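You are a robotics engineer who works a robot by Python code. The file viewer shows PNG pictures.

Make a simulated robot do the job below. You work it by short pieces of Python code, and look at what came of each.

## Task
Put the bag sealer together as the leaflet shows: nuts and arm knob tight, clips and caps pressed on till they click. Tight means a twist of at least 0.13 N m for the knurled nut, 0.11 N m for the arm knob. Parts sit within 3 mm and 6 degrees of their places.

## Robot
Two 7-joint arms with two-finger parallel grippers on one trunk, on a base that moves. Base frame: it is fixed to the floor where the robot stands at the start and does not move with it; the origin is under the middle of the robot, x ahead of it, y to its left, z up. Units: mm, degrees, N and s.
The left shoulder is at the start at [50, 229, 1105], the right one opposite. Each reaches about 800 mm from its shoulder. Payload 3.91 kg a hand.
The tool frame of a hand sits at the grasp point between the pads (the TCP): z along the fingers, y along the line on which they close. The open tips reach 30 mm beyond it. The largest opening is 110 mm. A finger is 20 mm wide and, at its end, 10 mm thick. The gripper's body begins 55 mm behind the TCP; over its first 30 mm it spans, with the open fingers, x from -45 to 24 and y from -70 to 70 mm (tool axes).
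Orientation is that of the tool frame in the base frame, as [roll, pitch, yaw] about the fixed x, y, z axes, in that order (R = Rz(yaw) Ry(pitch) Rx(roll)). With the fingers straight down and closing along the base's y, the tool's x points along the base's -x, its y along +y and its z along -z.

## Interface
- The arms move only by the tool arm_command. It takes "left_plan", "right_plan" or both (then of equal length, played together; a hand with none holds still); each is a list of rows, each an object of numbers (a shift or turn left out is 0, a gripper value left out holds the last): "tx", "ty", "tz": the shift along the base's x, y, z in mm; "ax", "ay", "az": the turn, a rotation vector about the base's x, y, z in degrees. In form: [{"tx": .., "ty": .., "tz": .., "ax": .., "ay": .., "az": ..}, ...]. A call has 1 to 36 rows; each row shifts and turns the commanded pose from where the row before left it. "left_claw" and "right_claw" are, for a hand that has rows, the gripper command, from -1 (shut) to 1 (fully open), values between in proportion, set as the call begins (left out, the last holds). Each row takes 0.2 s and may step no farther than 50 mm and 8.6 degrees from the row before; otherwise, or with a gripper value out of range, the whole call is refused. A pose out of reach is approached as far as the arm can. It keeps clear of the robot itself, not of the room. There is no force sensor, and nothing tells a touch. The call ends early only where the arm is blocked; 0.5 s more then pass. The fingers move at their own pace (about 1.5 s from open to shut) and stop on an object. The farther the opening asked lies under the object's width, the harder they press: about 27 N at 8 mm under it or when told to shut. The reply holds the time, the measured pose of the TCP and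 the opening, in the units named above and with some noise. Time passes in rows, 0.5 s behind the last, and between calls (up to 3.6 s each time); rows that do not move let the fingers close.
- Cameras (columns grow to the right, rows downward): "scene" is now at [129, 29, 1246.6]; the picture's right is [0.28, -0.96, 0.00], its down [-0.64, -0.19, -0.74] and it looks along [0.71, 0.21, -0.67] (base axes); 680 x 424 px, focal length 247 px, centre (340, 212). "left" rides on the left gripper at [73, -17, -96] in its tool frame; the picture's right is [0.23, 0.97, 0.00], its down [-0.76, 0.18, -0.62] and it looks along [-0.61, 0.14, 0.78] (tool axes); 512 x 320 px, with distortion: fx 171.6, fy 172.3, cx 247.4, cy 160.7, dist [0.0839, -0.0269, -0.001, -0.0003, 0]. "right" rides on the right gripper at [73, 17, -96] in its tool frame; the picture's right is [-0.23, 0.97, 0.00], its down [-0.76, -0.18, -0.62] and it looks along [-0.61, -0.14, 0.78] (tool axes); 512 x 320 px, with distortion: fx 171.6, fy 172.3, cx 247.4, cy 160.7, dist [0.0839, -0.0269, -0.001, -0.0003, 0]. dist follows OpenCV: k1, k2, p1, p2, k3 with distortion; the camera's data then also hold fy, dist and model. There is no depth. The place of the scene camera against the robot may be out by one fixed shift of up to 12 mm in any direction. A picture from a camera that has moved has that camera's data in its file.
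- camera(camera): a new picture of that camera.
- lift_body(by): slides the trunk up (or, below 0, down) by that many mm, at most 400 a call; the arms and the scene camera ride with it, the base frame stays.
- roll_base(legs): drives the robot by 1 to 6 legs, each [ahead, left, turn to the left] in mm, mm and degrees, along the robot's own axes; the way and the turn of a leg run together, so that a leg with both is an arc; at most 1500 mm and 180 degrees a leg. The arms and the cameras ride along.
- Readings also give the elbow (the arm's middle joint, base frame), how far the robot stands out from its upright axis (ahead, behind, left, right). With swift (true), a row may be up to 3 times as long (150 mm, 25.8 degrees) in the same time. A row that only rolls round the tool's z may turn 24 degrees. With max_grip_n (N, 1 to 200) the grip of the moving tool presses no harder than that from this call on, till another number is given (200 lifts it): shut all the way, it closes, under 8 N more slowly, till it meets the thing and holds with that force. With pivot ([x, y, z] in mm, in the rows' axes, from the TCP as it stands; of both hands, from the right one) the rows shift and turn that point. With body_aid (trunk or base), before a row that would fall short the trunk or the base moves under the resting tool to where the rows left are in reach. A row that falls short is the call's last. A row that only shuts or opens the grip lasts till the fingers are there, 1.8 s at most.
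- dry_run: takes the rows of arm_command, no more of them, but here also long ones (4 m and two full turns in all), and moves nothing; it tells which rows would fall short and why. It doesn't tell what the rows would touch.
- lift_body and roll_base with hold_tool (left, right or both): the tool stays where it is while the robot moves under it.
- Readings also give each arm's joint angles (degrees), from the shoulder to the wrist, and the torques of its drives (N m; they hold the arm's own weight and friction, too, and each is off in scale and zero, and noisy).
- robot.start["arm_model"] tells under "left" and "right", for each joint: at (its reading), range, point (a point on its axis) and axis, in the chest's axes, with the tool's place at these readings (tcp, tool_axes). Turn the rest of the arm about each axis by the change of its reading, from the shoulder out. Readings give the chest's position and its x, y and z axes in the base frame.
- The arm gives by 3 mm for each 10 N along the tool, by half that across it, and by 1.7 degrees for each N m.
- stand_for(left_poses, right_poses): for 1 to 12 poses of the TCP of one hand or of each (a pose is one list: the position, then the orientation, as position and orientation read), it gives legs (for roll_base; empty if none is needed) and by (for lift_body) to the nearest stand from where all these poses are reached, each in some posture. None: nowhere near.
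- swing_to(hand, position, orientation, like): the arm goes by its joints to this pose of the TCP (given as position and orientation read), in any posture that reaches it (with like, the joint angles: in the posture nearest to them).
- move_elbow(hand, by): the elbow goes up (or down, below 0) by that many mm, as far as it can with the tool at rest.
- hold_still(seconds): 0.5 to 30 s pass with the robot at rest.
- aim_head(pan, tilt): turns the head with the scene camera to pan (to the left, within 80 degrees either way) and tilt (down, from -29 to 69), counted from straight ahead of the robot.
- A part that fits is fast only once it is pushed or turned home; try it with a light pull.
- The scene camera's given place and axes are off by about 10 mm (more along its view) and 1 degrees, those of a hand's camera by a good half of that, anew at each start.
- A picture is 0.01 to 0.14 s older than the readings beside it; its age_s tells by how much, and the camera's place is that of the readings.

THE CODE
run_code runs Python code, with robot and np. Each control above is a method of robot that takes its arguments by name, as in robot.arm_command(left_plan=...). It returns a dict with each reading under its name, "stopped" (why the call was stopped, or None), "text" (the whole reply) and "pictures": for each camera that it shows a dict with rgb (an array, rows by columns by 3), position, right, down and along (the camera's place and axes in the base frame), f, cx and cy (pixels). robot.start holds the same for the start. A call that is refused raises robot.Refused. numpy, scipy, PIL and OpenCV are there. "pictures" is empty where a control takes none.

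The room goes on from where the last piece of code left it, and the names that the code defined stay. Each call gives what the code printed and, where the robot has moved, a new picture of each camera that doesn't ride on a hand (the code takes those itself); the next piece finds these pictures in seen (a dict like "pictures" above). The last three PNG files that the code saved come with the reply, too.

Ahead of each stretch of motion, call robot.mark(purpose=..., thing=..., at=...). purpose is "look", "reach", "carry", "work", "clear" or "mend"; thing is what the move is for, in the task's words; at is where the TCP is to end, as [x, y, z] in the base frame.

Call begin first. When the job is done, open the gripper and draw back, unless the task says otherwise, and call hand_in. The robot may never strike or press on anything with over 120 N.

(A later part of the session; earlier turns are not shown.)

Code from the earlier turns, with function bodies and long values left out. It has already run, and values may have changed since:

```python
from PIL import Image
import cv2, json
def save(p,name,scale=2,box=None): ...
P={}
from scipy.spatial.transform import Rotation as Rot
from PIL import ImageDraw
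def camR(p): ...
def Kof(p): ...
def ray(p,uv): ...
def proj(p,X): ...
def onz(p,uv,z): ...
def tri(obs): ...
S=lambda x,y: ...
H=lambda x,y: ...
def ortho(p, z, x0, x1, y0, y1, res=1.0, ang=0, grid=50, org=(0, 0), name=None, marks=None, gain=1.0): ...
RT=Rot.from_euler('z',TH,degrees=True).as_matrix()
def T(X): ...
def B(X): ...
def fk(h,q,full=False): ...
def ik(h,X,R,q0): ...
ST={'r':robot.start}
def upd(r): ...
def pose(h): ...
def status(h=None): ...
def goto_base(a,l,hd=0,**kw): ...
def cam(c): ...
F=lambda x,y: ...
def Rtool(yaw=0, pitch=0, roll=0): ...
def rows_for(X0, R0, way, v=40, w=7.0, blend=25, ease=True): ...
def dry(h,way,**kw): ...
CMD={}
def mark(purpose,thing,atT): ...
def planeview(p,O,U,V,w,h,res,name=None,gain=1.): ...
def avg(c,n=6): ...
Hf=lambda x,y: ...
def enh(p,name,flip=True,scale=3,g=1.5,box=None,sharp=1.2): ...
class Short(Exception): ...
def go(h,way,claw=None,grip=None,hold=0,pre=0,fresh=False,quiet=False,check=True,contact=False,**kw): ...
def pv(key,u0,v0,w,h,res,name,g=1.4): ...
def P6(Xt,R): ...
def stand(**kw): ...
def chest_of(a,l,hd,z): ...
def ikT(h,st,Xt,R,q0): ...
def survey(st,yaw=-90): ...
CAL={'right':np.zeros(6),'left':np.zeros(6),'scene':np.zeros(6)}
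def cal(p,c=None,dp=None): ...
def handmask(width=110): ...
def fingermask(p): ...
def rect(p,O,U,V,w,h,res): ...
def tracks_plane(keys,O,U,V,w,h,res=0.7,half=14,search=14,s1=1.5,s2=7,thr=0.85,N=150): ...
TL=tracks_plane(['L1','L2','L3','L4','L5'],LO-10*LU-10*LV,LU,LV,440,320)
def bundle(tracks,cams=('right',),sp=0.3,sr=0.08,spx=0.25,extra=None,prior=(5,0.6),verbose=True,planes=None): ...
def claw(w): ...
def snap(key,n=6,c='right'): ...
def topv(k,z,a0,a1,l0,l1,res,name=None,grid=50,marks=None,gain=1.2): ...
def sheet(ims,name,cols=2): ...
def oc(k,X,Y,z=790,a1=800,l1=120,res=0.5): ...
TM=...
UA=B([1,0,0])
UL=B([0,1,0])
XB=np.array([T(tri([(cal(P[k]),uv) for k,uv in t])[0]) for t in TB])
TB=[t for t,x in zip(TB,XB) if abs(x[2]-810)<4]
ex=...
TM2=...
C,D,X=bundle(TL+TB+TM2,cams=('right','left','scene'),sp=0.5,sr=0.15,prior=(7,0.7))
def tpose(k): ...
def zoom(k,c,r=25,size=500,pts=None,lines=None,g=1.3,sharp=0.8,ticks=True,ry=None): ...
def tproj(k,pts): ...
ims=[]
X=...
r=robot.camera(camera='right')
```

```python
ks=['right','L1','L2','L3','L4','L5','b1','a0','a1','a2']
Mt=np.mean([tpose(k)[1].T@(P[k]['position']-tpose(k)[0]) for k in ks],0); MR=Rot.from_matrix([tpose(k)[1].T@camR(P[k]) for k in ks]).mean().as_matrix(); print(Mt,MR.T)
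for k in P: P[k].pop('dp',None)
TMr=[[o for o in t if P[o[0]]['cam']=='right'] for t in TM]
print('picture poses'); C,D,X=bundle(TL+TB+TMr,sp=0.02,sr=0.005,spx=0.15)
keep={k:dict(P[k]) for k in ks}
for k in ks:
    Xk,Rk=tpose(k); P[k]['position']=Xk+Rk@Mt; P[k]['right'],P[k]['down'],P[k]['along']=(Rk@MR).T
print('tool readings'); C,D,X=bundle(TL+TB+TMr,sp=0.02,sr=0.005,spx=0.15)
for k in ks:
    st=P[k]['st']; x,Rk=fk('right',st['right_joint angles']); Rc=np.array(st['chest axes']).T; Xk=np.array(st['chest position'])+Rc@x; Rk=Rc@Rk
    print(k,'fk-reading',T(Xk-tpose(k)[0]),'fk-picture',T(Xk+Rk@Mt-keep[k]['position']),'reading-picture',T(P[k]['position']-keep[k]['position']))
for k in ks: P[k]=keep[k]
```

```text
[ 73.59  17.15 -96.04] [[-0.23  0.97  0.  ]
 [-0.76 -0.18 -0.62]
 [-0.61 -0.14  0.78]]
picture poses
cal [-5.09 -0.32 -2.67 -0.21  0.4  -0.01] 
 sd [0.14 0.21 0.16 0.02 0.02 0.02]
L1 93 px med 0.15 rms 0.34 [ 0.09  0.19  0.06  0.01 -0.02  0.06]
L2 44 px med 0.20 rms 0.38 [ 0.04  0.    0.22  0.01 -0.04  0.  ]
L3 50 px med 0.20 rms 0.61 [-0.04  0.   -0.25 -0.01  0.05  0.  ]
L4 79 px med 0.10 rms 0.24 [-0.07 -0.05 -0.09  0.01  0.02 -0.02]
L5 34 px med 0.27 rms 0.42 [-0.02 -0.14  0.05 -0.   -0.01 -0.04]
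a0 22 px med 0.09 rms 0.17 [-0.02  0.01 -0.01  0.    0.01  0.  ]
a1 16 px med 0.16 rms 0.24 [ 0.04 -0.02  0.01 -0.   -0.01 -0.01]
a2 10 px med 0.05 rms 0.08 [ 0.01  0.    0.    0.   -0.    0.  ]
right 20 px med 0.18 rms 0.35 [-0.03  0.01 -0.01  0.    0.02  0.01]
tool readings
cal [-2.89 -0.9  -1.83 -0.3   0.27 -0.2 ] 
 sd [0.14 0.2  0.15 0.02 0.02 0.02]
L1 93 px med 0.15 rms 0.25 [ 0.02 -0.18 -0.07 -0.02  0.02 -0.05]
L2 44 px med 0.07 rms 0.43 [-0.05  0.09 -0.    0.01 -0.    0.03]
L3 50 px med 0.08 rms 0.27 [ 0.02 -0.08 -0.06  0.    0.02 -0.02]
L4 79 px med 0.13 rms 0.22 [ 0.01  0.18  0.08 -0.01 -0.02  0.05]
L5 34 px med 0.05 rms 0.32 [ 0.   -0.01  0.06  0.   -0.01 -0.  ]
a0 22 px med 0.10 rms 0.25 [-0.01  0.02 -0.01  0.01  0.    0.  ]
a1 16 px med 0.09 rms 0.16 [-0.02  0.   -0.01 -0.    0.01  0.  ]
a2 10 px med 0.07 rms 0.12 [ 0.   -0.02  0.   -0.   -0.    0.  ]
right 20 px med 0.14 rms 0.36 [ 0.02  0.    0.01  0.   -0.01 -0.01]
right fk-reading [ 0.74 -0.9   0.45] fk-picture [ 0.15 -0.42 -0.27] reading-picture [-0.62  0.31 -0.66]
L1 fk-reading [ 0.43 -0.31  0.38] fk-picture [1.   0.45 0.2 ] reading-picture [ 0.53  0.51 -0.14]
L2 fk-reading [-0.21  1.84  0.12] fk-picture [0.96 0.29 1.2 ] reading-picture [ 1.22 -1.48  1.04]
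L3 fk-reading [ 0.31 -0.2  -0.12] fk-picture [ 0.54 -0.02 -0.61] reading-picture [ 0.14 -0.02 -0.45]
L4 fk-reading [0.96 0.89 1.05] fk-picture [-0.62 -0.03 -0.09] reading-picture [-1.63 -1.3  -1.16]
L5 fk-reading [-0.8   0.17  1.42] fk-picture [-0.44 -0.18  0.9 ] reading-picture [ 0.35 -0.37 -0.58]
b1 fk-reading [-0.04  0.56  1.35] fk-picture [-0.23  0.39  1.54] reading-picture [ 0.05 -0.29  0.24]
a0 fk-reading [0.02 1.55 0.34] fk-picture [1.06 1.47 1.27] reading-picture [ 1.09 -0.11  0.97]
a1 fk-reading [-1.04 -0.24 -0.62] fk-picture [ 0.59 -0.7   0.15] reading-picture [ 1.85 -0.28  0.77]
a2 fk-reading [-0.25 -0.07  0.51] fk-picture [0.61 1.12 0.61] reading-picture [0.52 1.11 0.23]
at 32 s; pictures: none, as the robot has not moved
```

```python
def fuse(p):
    if p.get('fused') or p['cam']!='right': return p
    st=p['st']; X1=np.array(st['right_position']); R1=Rot.from_euler('xyz',st['right_orientation'],degrees=True).as_matrix()
    R2=camR(p)@MR.T; R=Rot.from_matrix([R1,R2]).mean().as_matrix(); X2=p['position']-R2@Mt; X=(X1+X2)/2
    p['raw']=(X1,X2); p['position']=X+R@Mt; p['right'],p['down'],p['along']=(R@MR).T; p['fused']=True; return p
for k in ks: fuse(P[k])
def snap(key,n=6,c='right'):
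    p=fuse(avg(c,n)); P[key]=p; p['cmd']=CMD.get(c); return p
def tpose(k):
    p=P[k]; q=cal(p,np.zeros(6)); R=camR(q)@MR.T; return q['position']-R@Mt,R
def toolcam(c=None):
    q=dict(P['a2']); q.pop('dp',None); q['position']=Mt.copy(); q['right'],q['down'],q['along']=MR.T; return cal(q,c)
def tproj(pts,c=None): return proj(toolcam(c),pts)
C,D,X=bundle(TL+TB+TM2,cams=('right','left','scene'),sp=0.4,sr=0.08,prior=(7,0.7),spx=0.2)
for c in C: CAL[c]=C[c].copy()
for k in D: P[k]['dp']=D[k]
print(T(X[-len(TM2):]))
ims=[]
for k in ('a0','a2'):
    w=P[k]['st']['right_width']/2
    for sg in (-1,1):
        L=[tproj([[10,sg*w,0],[10,sg*w,30],[-10,sg*w,30],[-10,sg*w,0]]),tproj([[10,sg*w,30],[10,sg*(w+10),30],[10,sg*(w+10),0]])]
        ims.append(zoom(k,L[0][1]+[0,15],30,600,lines=L,g=1.8))
sheet(ims,'z.png')
```

```text
cal [-3.57  0.11 -2.95 -0.19  0.33  0.03  2.55  0.15 -5.86  0.02 -0.47 -0.46 -7.97 -8.92  4.09  0.14  0.14 -0.41] 
 sd [0.77 1.25 1.27 0.11 0.1  0.12 1.68 2.62 2.07 0.36 0.21 0.18 2.   2.06 1.5  0.18 0.2  0.16]
L1 93 px med 0.03 rms 0.05 [ 0.44  0.05 -0.06 -0.09 -0.03 -0.01]
L2 44 px med 0.02 rms 0.04 [-0.08  0.21  0.33  0.06 -0.03  0.03]
L3 50 px med 0.02 rms 0.04 [ 0.28 -0.13 -0.76 -0.01  0.08 -0.03]
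L4 79 px med 0.03 rms 0.07 [-0.38  0.26  0.11  0.02 -0.03  0.01]
L5 34 px med 0.02 rms 0.06 [-0.26 -0.39  0.39  0.   -0.04 -0.03]
a0 23 px med 0.06 rms 0.11 [-0.24  0.21  0.03  0.06  0.02 -0.03]
a1 17 px med 0.06 rms 0.11 [-0.1  -0.33  0.37  0.03 -0.04  0.05]
a2 10 px med 0.04 rms 0.07 [ 0.11 -0.13 -0.43  0.   -0.01 -0.08]
left 11 px med 0.07 rms 0.21 [-0.01  0.01  0.02 -0.01 -0.    0.  ]
right 21 px med 0.12 rms 0.27 [ 0.21  0.21 -0.   -0.02  0.01  0.06]
s5 9 px med 0.08 rms 0.25 [ 0.01 -0.06  0.16  0.01  0.01  0.01]
scene 12 px med 0.10 rms 0.16 [ 0.02  0.09 -0.15 -0.01 -0.01 -0.  ]
[[ 499.02  -52.09  812.05]
 [ 554.21  -28.54  813.42]
 [ 609.63   -5.38  813.75]
 [ 529.58 -195.1   811.24]
 [ 728.43 -190.47  812.66]
 [ 633.89   33.04  811.62]
 [ 547.6    67.58  827.81]
 [ 492.1    66.9   827.19]
 [ 668.24   44.44  823.28]
 [ 672.11    6.96  821.64]
 [ 491.77  186.19  811.43]
 [ 546.86  185.88  813.55]
 [ 624.56  230.19  830.47]
 [ 433.41 -233.14  807.09]]
at 32 s; pictures: z.png
```

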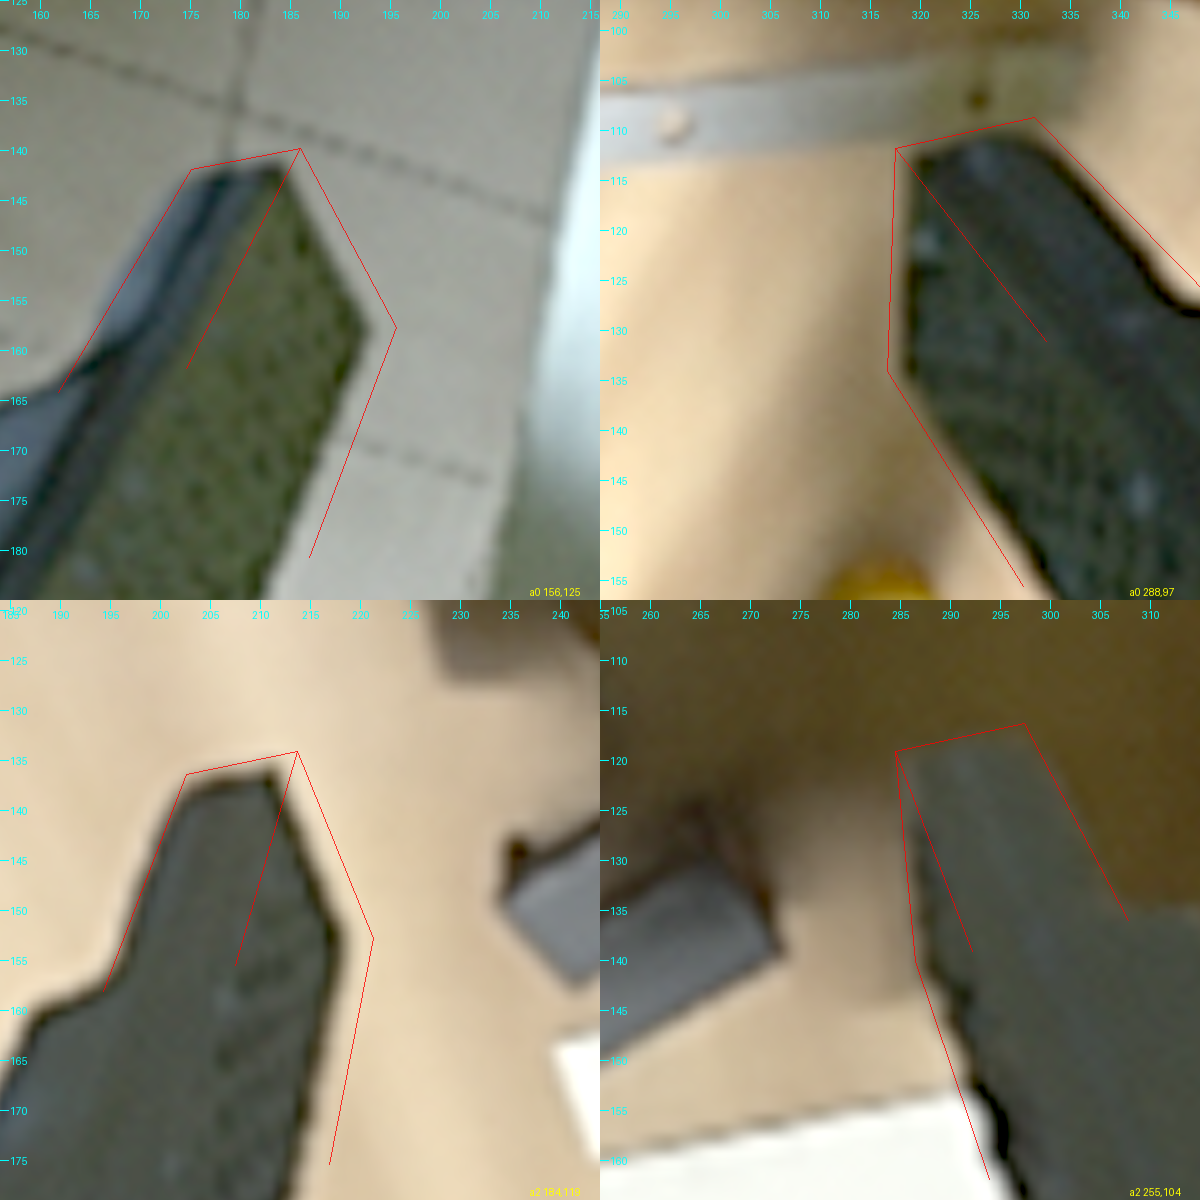

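```python
FO=[(110,-1,1,(184.0,141.2)),(110,-1,-1,(193.2,158.0)),(110,1,1,(319.0,112.6)),(110,1,-1,(318.6,134.3)),(59.8,-1,1,(211.6,136.0)),(59.8,-1,-1,(218.6,153.2)),(59.8,1,1,(286.3,119.4)),(59.8,1,-1,(288.0,140.0))]
def fing(C,ret=False):
    tc=toolcam(C['right']); uv=np.array([o[3] for o in FO])
    def r(v): return np.r_[((proj(tc,[[sx*v[1],sg*(w/2+v[0]),v[2]] for w,sg,sx,_ in FO])-uv)/0.4).ravel(),(v-[1.6,9.8,29.5])/[1,0.5,0.7]]
    v0=np.array([1.6,9.8,29.5]); r0=r(v0); J=np.array([(r(v0+e*.01)-r0)/.01 for e in np.eye(3)]).T; dv=-np.linalg.lstsq(J,r0,rcond=None)[0]
    return (v0+dv,r0+J@dv) if ret else r0+J@dv
C,D,X=bundle(TL+TB+TM2,cams=('right','left','scene'),sp=0.4,sr=0.08,prior=(7,0.7),spx=0.2,extra=fing)
for c in C: CAL[c]=C[c].copy()
for k in D: P[k]['dp']=D[k]
print(fing(C,True)); print(T(X[len(TL):]))
def pr(k,Xt): return proj(cal(P[k]),B(Xt))
sheet([zoom(k,pr(k,[541,-126,825])[0],20,600,g=1.6) for k in ('a1','a2','a0','s5')],'z.png')
```

```text
cal [-3.11 -0.17 -3.22 -0.2   0.33  0.01  3.19  0.34 -5.81  0.02 -0.47 -0.48 -8.38 -9.03  4.04  0.14  0.13 -0.43] 
 sd [0.31 0.51 0.86 0.1  0.1  0.09 1.57 2.42 1.78 0.36 0.2  0.17 1.95 1.68 1.21 0.18 0.19 0.15]
L1 93 px med 0.03 rms 0.05 [ 0.49  0.08 -0.08 -0.09 -0.02 -0.01]
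L2 44 px med 0.02 rms 0.04 [-0.15  0.18  0.37  0.06 -0.04  0.03]
L3 50 px med 0.02 rms 0.04 [ 0.23 -0.17 -0.73 -0.    0.08 -0.03]
L4 79 px med 0.03 rms 0.07 [-0.37  0.29  0.1   0.02 -0.03  0.02]
L5 34 px med 0.02 rms 0.06 [-0.2  -0.38  0.33  0.   -0.03 -0.03]
a0 23 px med 0.06 rms 0.11 [-0.29  0.21  0.05  0.05  0.03 -0.03]
a1 17 px med 0.06 rms 0.11 [ 0.02 -0.35  0.33  0.02 -0.06  0.05]
a2 10 px med 0.04 rms 0.07 [-0.03 -0.08 -0.44  0.01  0.   -0.09]
left 11 px med 0.07 rms 0.21 [-0.01  0.01  0.02 -0.01 -0.    0.  ]
right 21 px med 0.12 rms 0.27 [ 0.28  0.18  0.02 -0.02 -0.01  0.05]
s5 9 px med 0.08 rms 0.25 [ 0.02 -0.05  0.16  0.01  0.    0.01]
scene 12 px med 0.10 rms 0.16 [ 0.01  0.09 -0.15 -0.01 -0.01 -0.  ]
(array([ 1.69,  9.57, 29.55]), array([-0.38, -0.04,  0.13,  0.6 ,  0.8 , -0.15, -0.47, -0.96, -0.25, -0.97,  0.77,  0.4 , -0.25,  1.11,  0.03, -0.16,  0.09, -0.46,  0.07]))
[[ 499.8   -52.    812.48]
 [ 529.71 -194.82  810.99]
 [ 484.71  -63.88  812.02]
 [ 519.89 -188.01  810.28]
 [ 738.73 -198.1   812.29]
 [ 519.84 -204.34  809.97]
 [ 635.     34.17  811.17]
 [ 637.83   48.71  812.79]
 [ 732.6    23.97  810.84]
 [ 480.75  -53.39  812.34]
 [ 679.13  155.62  812.96]
 [ 664.83   39.47  813.2 ]
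 [ 663.71   51.34  815.28]
 [ 640.83   41.59  811.99]
 [ 499.29  -51.7   811.89]
 [ 554.5   -28.11  813.29]
 [ 609.95   -4.92  813.61]
 [ 529.91 -194.8   811.14]
 [ 728.85 -190.09  812.57]
 [ 634.21   33.52  811.48]
 [ 547.87   68.06  827.65]
 [ 492.33   67.37  827.03]
 [ 668.56   44.93  823.16]
 [ 672.45    7.44  821.53]
 [ 491.98  186.72  811.24]
 [ 547.1   186.43  813.36]
 [ 624.83  230.79  830.28]
 [ 433.67 -232.86  807.04]]
at 32 s; pictures: z.png
```

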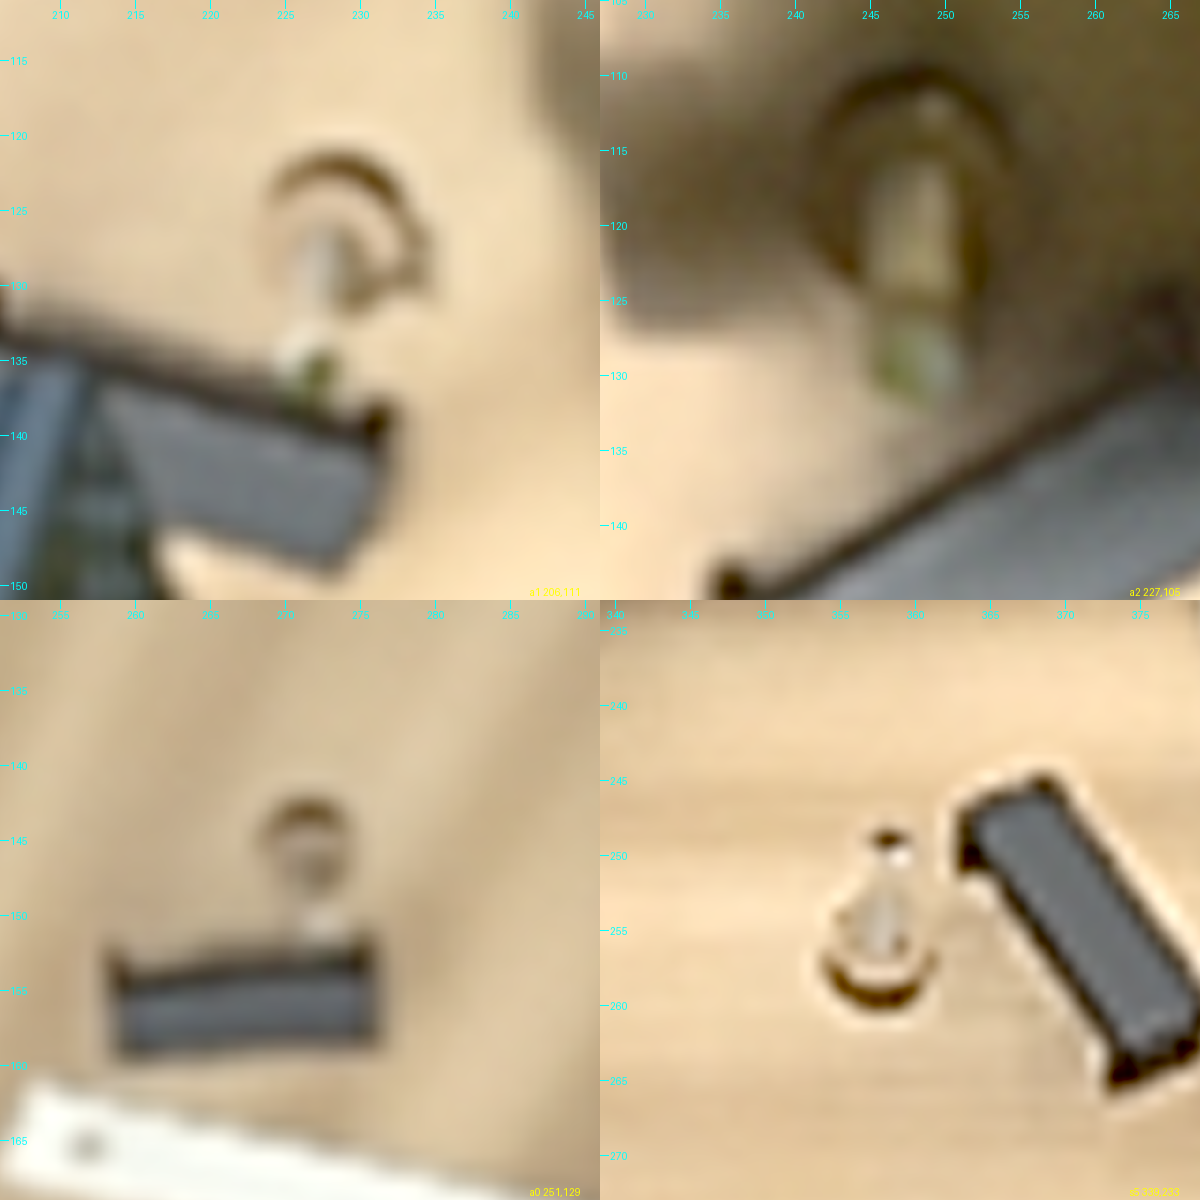

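```python
def tr(*obs):
    X,e=tri([(cal(P[k]),uv) for k,uv in obs]); print(T(X),e); return T(X)
def oz(k,uv,z): return T(onz(cal(P[k]),uv,z))
def circ(c,r,n=25,z=None):
    t=np.linspace(0,2*np.pi,n); return np.stack([c[0]+r*np.cos(t),c[1]+r*np.sin(t),np.full(n,c[2] if z is None else z)],1)
def cyl(k,c,r,z0,z1): return [pr(k,circ(c,r,z=z0)),pr(k,circ(c,r,z=z1))]
f=tr(('a1',(226.4,136.0)),('a2',(248.2,129.8)),('s5',(358.2,249.0)))
sheet([zoom(k,pr(k,[541,-126,825])[0],20,500,g=1.6,lines=cyl(k,f,3.2,809,f[2])+cyl(k,f,7.5,809,817)) for k in ('a1','a2','s5')],'z.png',3)
```

```text
[ 541.89 -124.35  839.26] [0.7, 0.5, 0.6]
at 32 s; pictures: z.png
```

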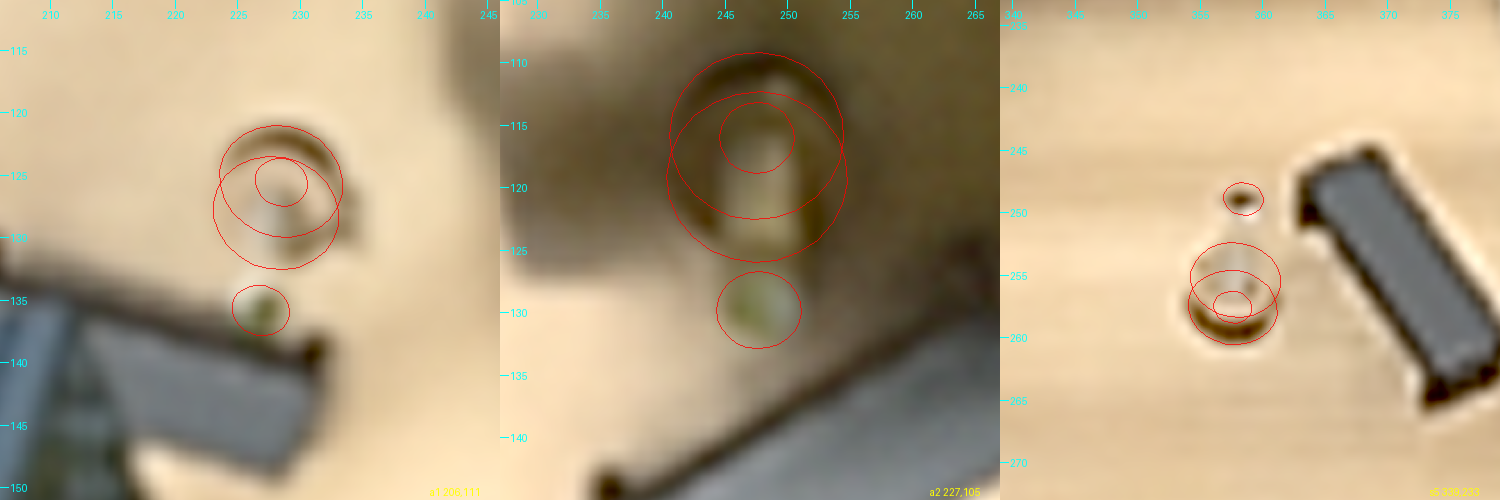

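```python
def sync(k,w=1.0):
    X,R=tpose(k)
    if 'right' in CMD and w<1:
        X0,R0=CMD['right']; X=X0+w*(X-X0); R=Rot.from_matrix([R0,R]).mean([1-w,w]).as_matrix()
    CMD['right']=(X,R)
def show(k):
    X,R=tpose(k); Rt=RT.T@R; print(k,'TCP',T(X),'zdir',Rt[:,2]*57.3,'yaw %.2f'%np.degrees(np.arctan2(-Rt[0,1],Rt[1,1])),'w',P[k]['st']['right_width'],('cmd-diff',T(X-P[k]['cmd'][0])) if P[k].get('cmd') else '')
show('a2'); sync('a2',0.7)
mark('reach','fuse',[542,-124.4,860])
go('right',[(B([542,-124.4,873]),Rtool(-90)),(B([542,-124.4,860]),None,10)],claw=claw(24),v=12,hold=1)
snap('a3'); show('a3')
zoom('a3',tproj([[0,0,28]])[0],36,900,g=1.8,lines=cyl('a3',f,3.2,809,f[2])+cyl('a3',f,7.5,809,817),pts=tproj([[0,0,20],[0,0,30]])).save('z.png')
```

```text
a2 TCP [ 544.04 -123.85  884.92] zdir [  0.06   0.16 -57.3 ] yaw -89.97 w 59.8 
rows 5 err T [-0.97  1.86  0.  ] rot [ 0.2 -0.1  0.2]
right T [ 541.03 -122.54  860.  ] zdir [ 0.  0. -1.] yaw -89.8 w 23.7 q [110.5, 64.0, -125.2, 127.9, -93.1, 71.5, 2.1]
t 33.0 base [108.11 -76.74] 30.7 chest z 1104.8 stopped None
a3 TCP [ 540.46 -123.53  860.07] zdir [  0.05   0.14 -57.3 ] yaw -89.82 w 23.7 ('cmd-diff', array([-1.54,  0.87,  0.07]))
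at 33 s; pictures: scene, z.png
```

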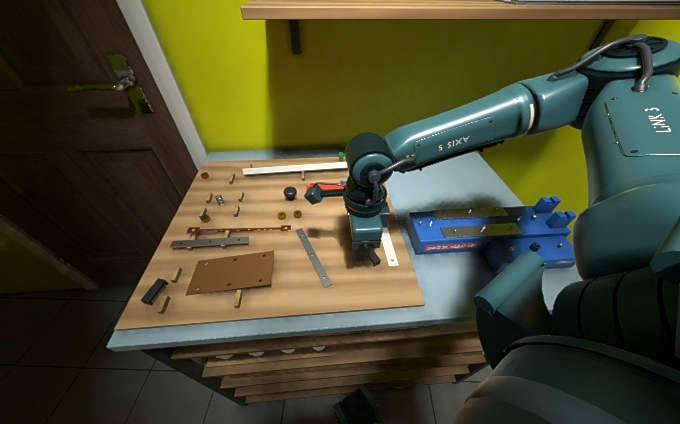

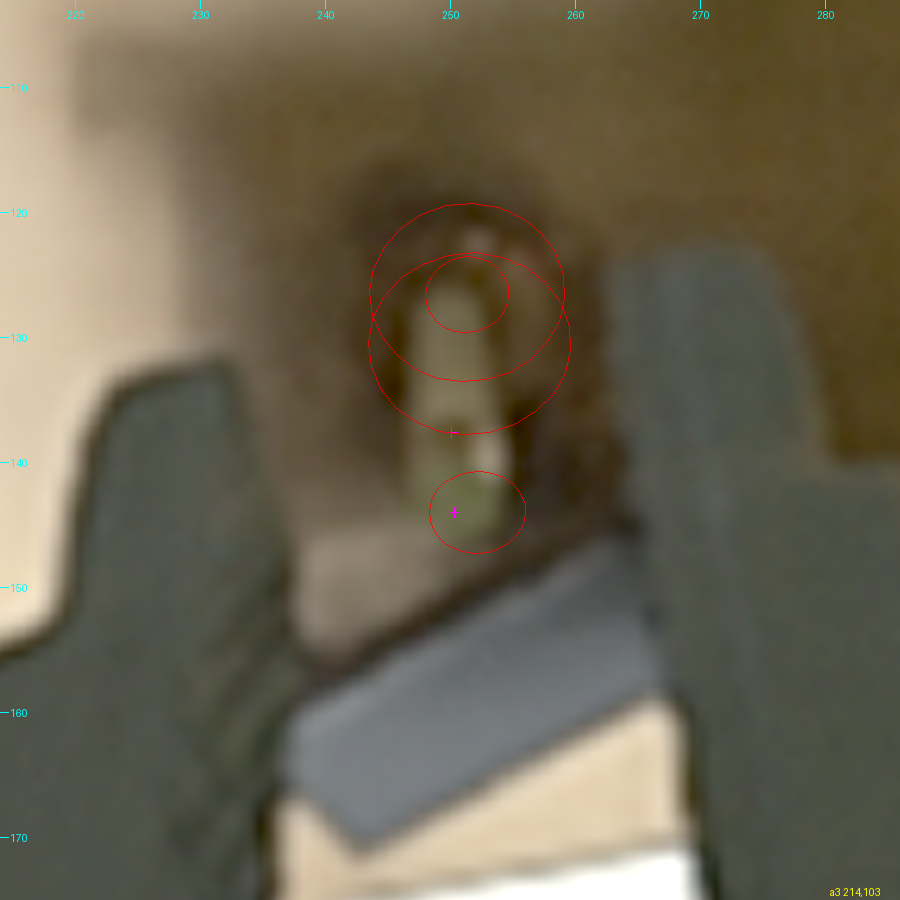

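```python
def grip(w,force=None,n=1,h='right'):
    a={h+'_plan':[{'tx':0.}]*n,h+'_claw':claw(w)}
    if force: a['max_grip_n']=force
    r=upd(robot.arm_command(**a)); print('w',r[h+'_width'],'t',r['time'],'tq',r[h+'_joint torques'],r['stopped']); return r
grip(0,12)
snap('a4')
mark('carry','fuse',[545,-330,950])
go('right',[(B([542,-124.4,895]),None,20),(B([570,-260,950]),Rtool(-90))],blend=25,hold=1)
snap('c1'); show('c1')
sheet([zoom(k,tproj([[0,0,32]])[0],25,600,g=1.8,pts=tproj([[0,0,20],[0,0,51]])) for k in('a4','c1')],'z.png')
enh(P['c1'],'r.png',False,3,g=1.2)
```

```text
w 4.7 t 34.4 tq [9.81, -3.14, 7.47, -1.16, 0.02, 0.04, 0.1] None
rows 9 err T [-1.36  1.35 -0.1 ] rot [-0.1 -0.1  0.1]
right T [ 568.64 -258.65  949.9 ] zdir [ 0. -0. -1.] yaw -89.9 w 4.7 q [123.5, 95.2, -114.2, 128.4, -86.6, 99.0, -25.5]
t 36.4 base [108.11 -76.74] 30.7 chest z 1104.8 stopped None
c1 TCP [ 568.94 -258.97  948.85] zdir [  0.06  -0.1  -57.3 ] yaw -89.86 w 4.7 ('cmd-diff', array([-1.06,  1.03, -1.15]))
at 36 s; pictures: scene, z.png, r.png
```

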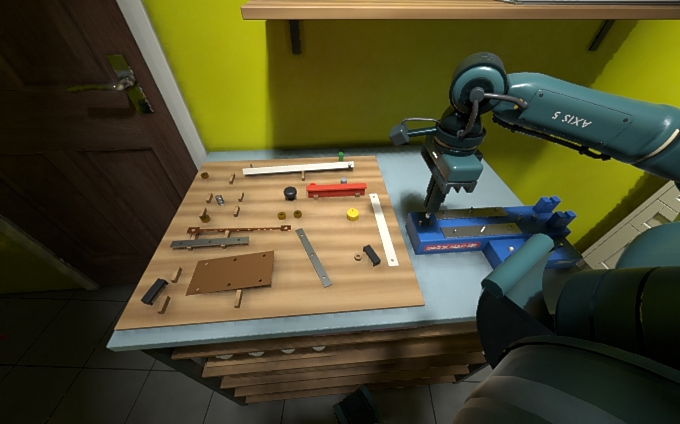

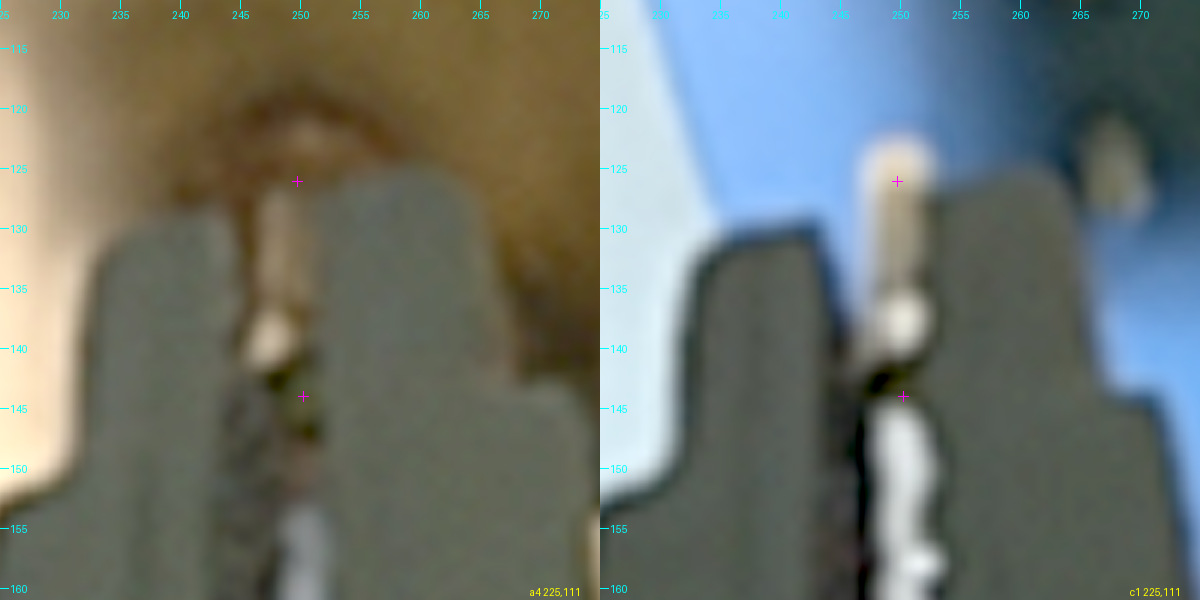

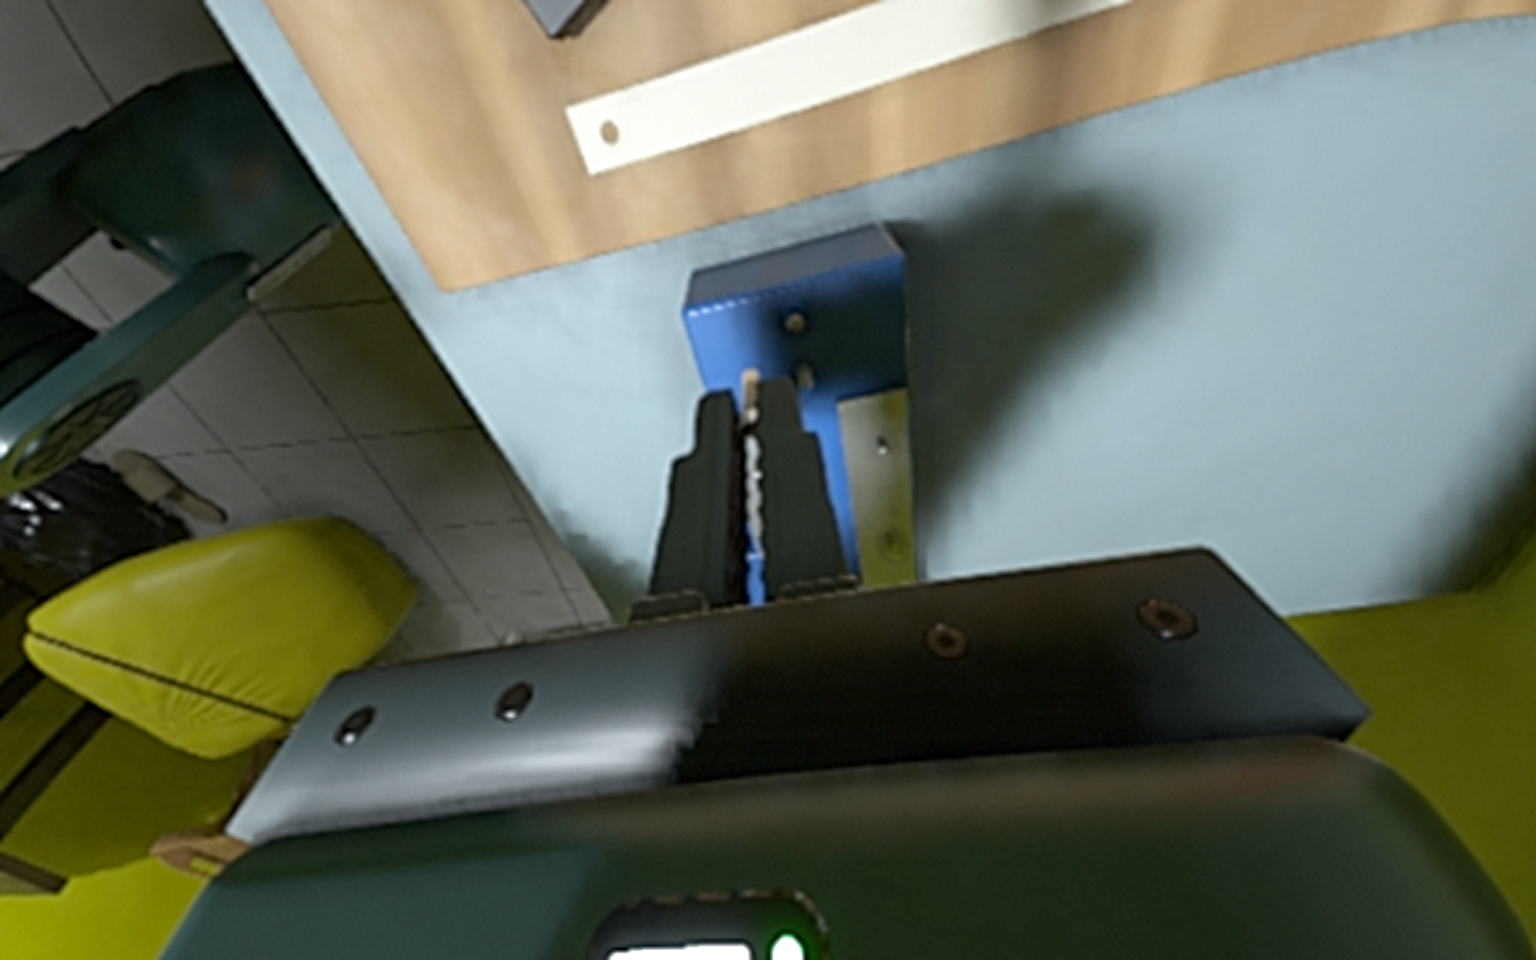

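```python
fh=tr(('b1',H(903,437)),('scene',S(1493,350)),('right',H(625,512)))
tr(('b1',H(899,371)),('scene',S(1412,366)),('right',H(660,491)))
tr(('b1',H(908,497)),('scene',S(1576,349)),('right',H(588,535)))
tr(('b1',H(1068,45)),('scene',S(1142,288)),('c1',H(807,382)))
tr(('b1',H(1098,272)),('scene',S(1276,240)))
tr(('b1',H(988,552)),('scene',S(1600,240)))
mark('carry','fuse',[fh[0],fh[1],fh[2]+70])
go('right',[(B([530,-370,950]),Rtool(-90))],hold=1); snap('c2'); show('c2')
enh(P['c2'],'r.png',False,3,g=1.2)
```

```text
[ 516.02 -473.25  854.42] [1.3, 1.4, 2.6]
[ 518.13 -428.24  845.78] [1.2, 0.4, 1.6]
[ 520.27 -535.39  846.14] [1.4, 0.8, 1.8]
[ 587.31 -283.37  862.3 ] [0.6, 0.4, 0.2]
[ 613.27 -380.26  872.25] [0.4, 0.4]
[ 563.29 -555.33  895.71] [0.8, 0.8]
rows 6 err T [-1.26  0.97  0.7 ] rot [-0.2 -0.1  0. ]
right T [ 528.74 -369.03  950.7 ] zdir [ 0. -0. -1.] yaw -90.0 w 4.7 q [111.0, 118.6, -95.1, 131.2, -88.7, 106.8, -46.4]
t 37.9 base [108.11 -76.74] 30.7 chest z 1102.8 stopped None
c2 TCP [ 528.53 -370.17  949.48] zdir [  0.06  -0.15 -57.3 ] yaw -89.98 w 4.7 ('cmd-diff', array([-1.47, -0.17, -0.52]))
at 38 s; pictures: scene, r.png
```

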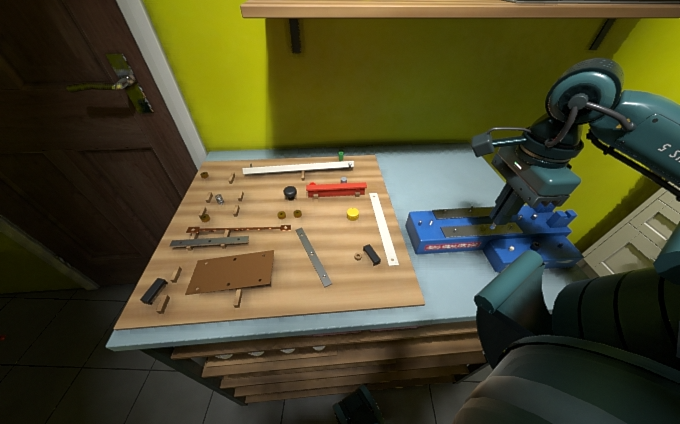

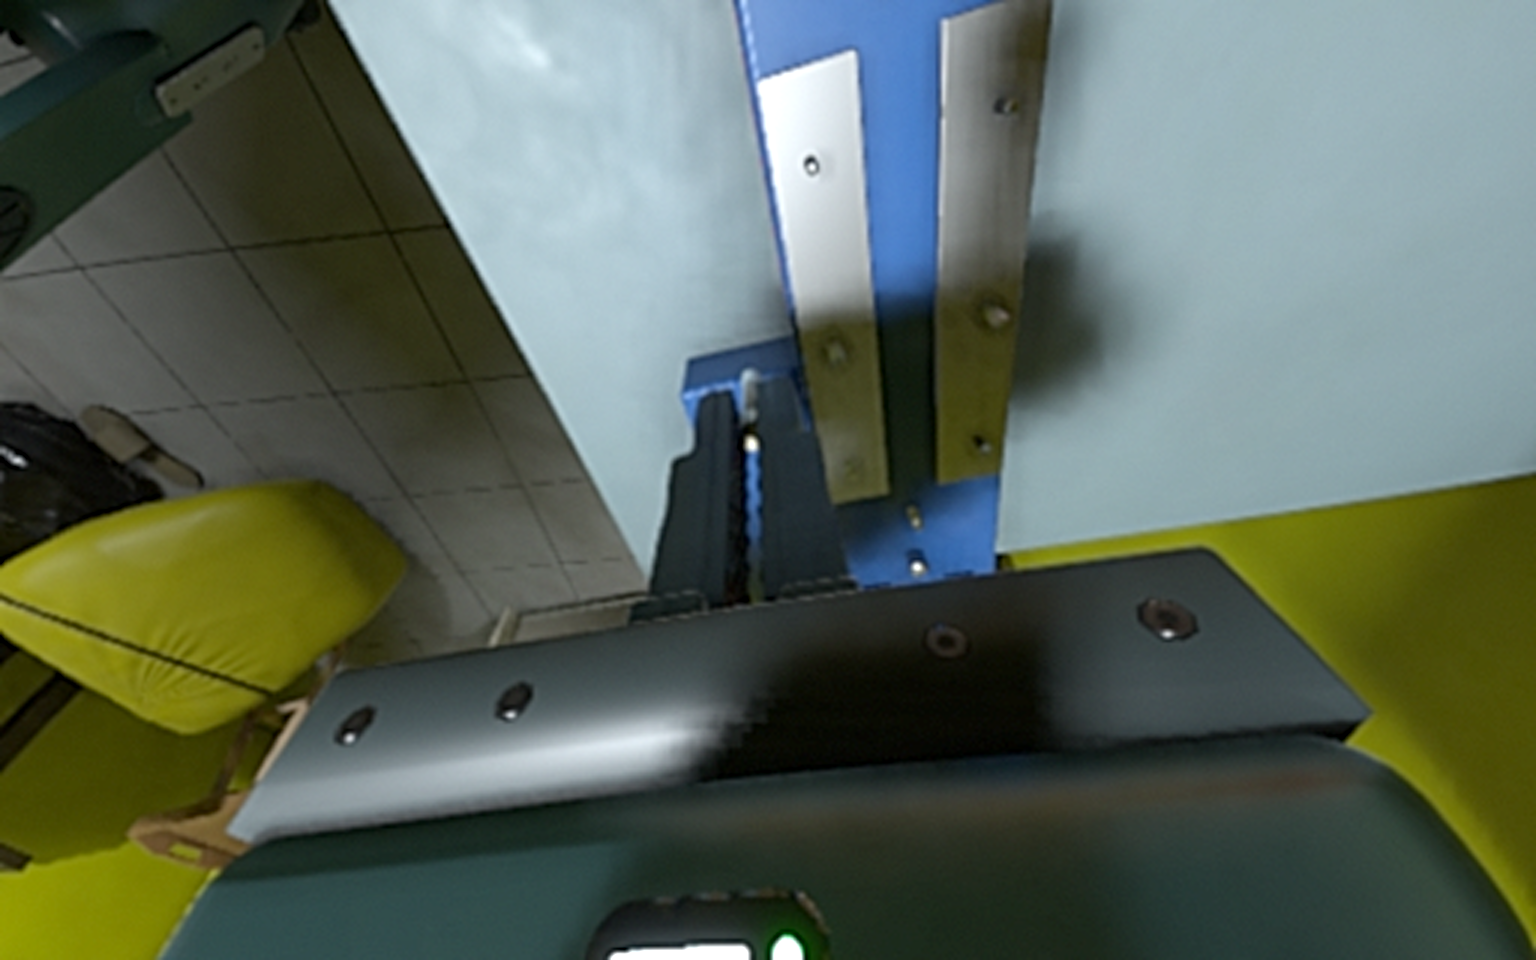

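```python
go('right',[(B([545,-485,945]),Rtool(-90))],hold=1); snap('c3'); show('c3')
go('right',[(B([517,-474,922]),Rtool(-90))],hold=1,v=25); snap('c4'); show('c4')
enh(P['c3'],'r.png',False,4.5,g=1.3,box=(130,0,430,210)); enh(P['c4'],'r2.png',False,4.5,g=1.3,box=(130,0,430,210))
```

```text
rows 6 err T [-0.15  1.91 -0.6 ] rot [-0.1 -0.1  0.1]
right T [ 544.85 -483.09  944.4 ] zdir [ 0. -0. -1.] yaw -89.9 w 4.7 q [93.3, 126.6, -85.6, 114.6, -89.0, 97.2, -71.6]
t 39.2 base [108.11 -76.74] 30.7 chest z 1104.6 stopped None
c3 TCP [ 544.53 -483.58  944.65] zdir [  0.06  -0.07 -57.3 ] yaw -89.85 w 4.7 ('cmd-diff', array([-0.47,  1.42, -0.35]))
rows 5 err T [ 0.95  2.   -0.2 ] rot [-0.2 -0.1  0. ]
right T [ 517.95 -472.    921.8 ] zdir [ 0. -0. -1.] yaw -90.0 w 4.7 q [92.9, 131.7, -89.6, 121.4, -90.5, 93.2, -69.9]
t 40.4 base [108.11 -76.74] 30.7 chest z 1104.6 stopped None
c4 TCP [ 517.08 -472.    921.33] zdir [  0.06  -0.18 -57.3 ] yaw -90.01 w 4.7 ('cmd-diff', array([ 0.08,  2.  , -0.67]))
at 40 s; pictures: scene, r.png, r2.png
```

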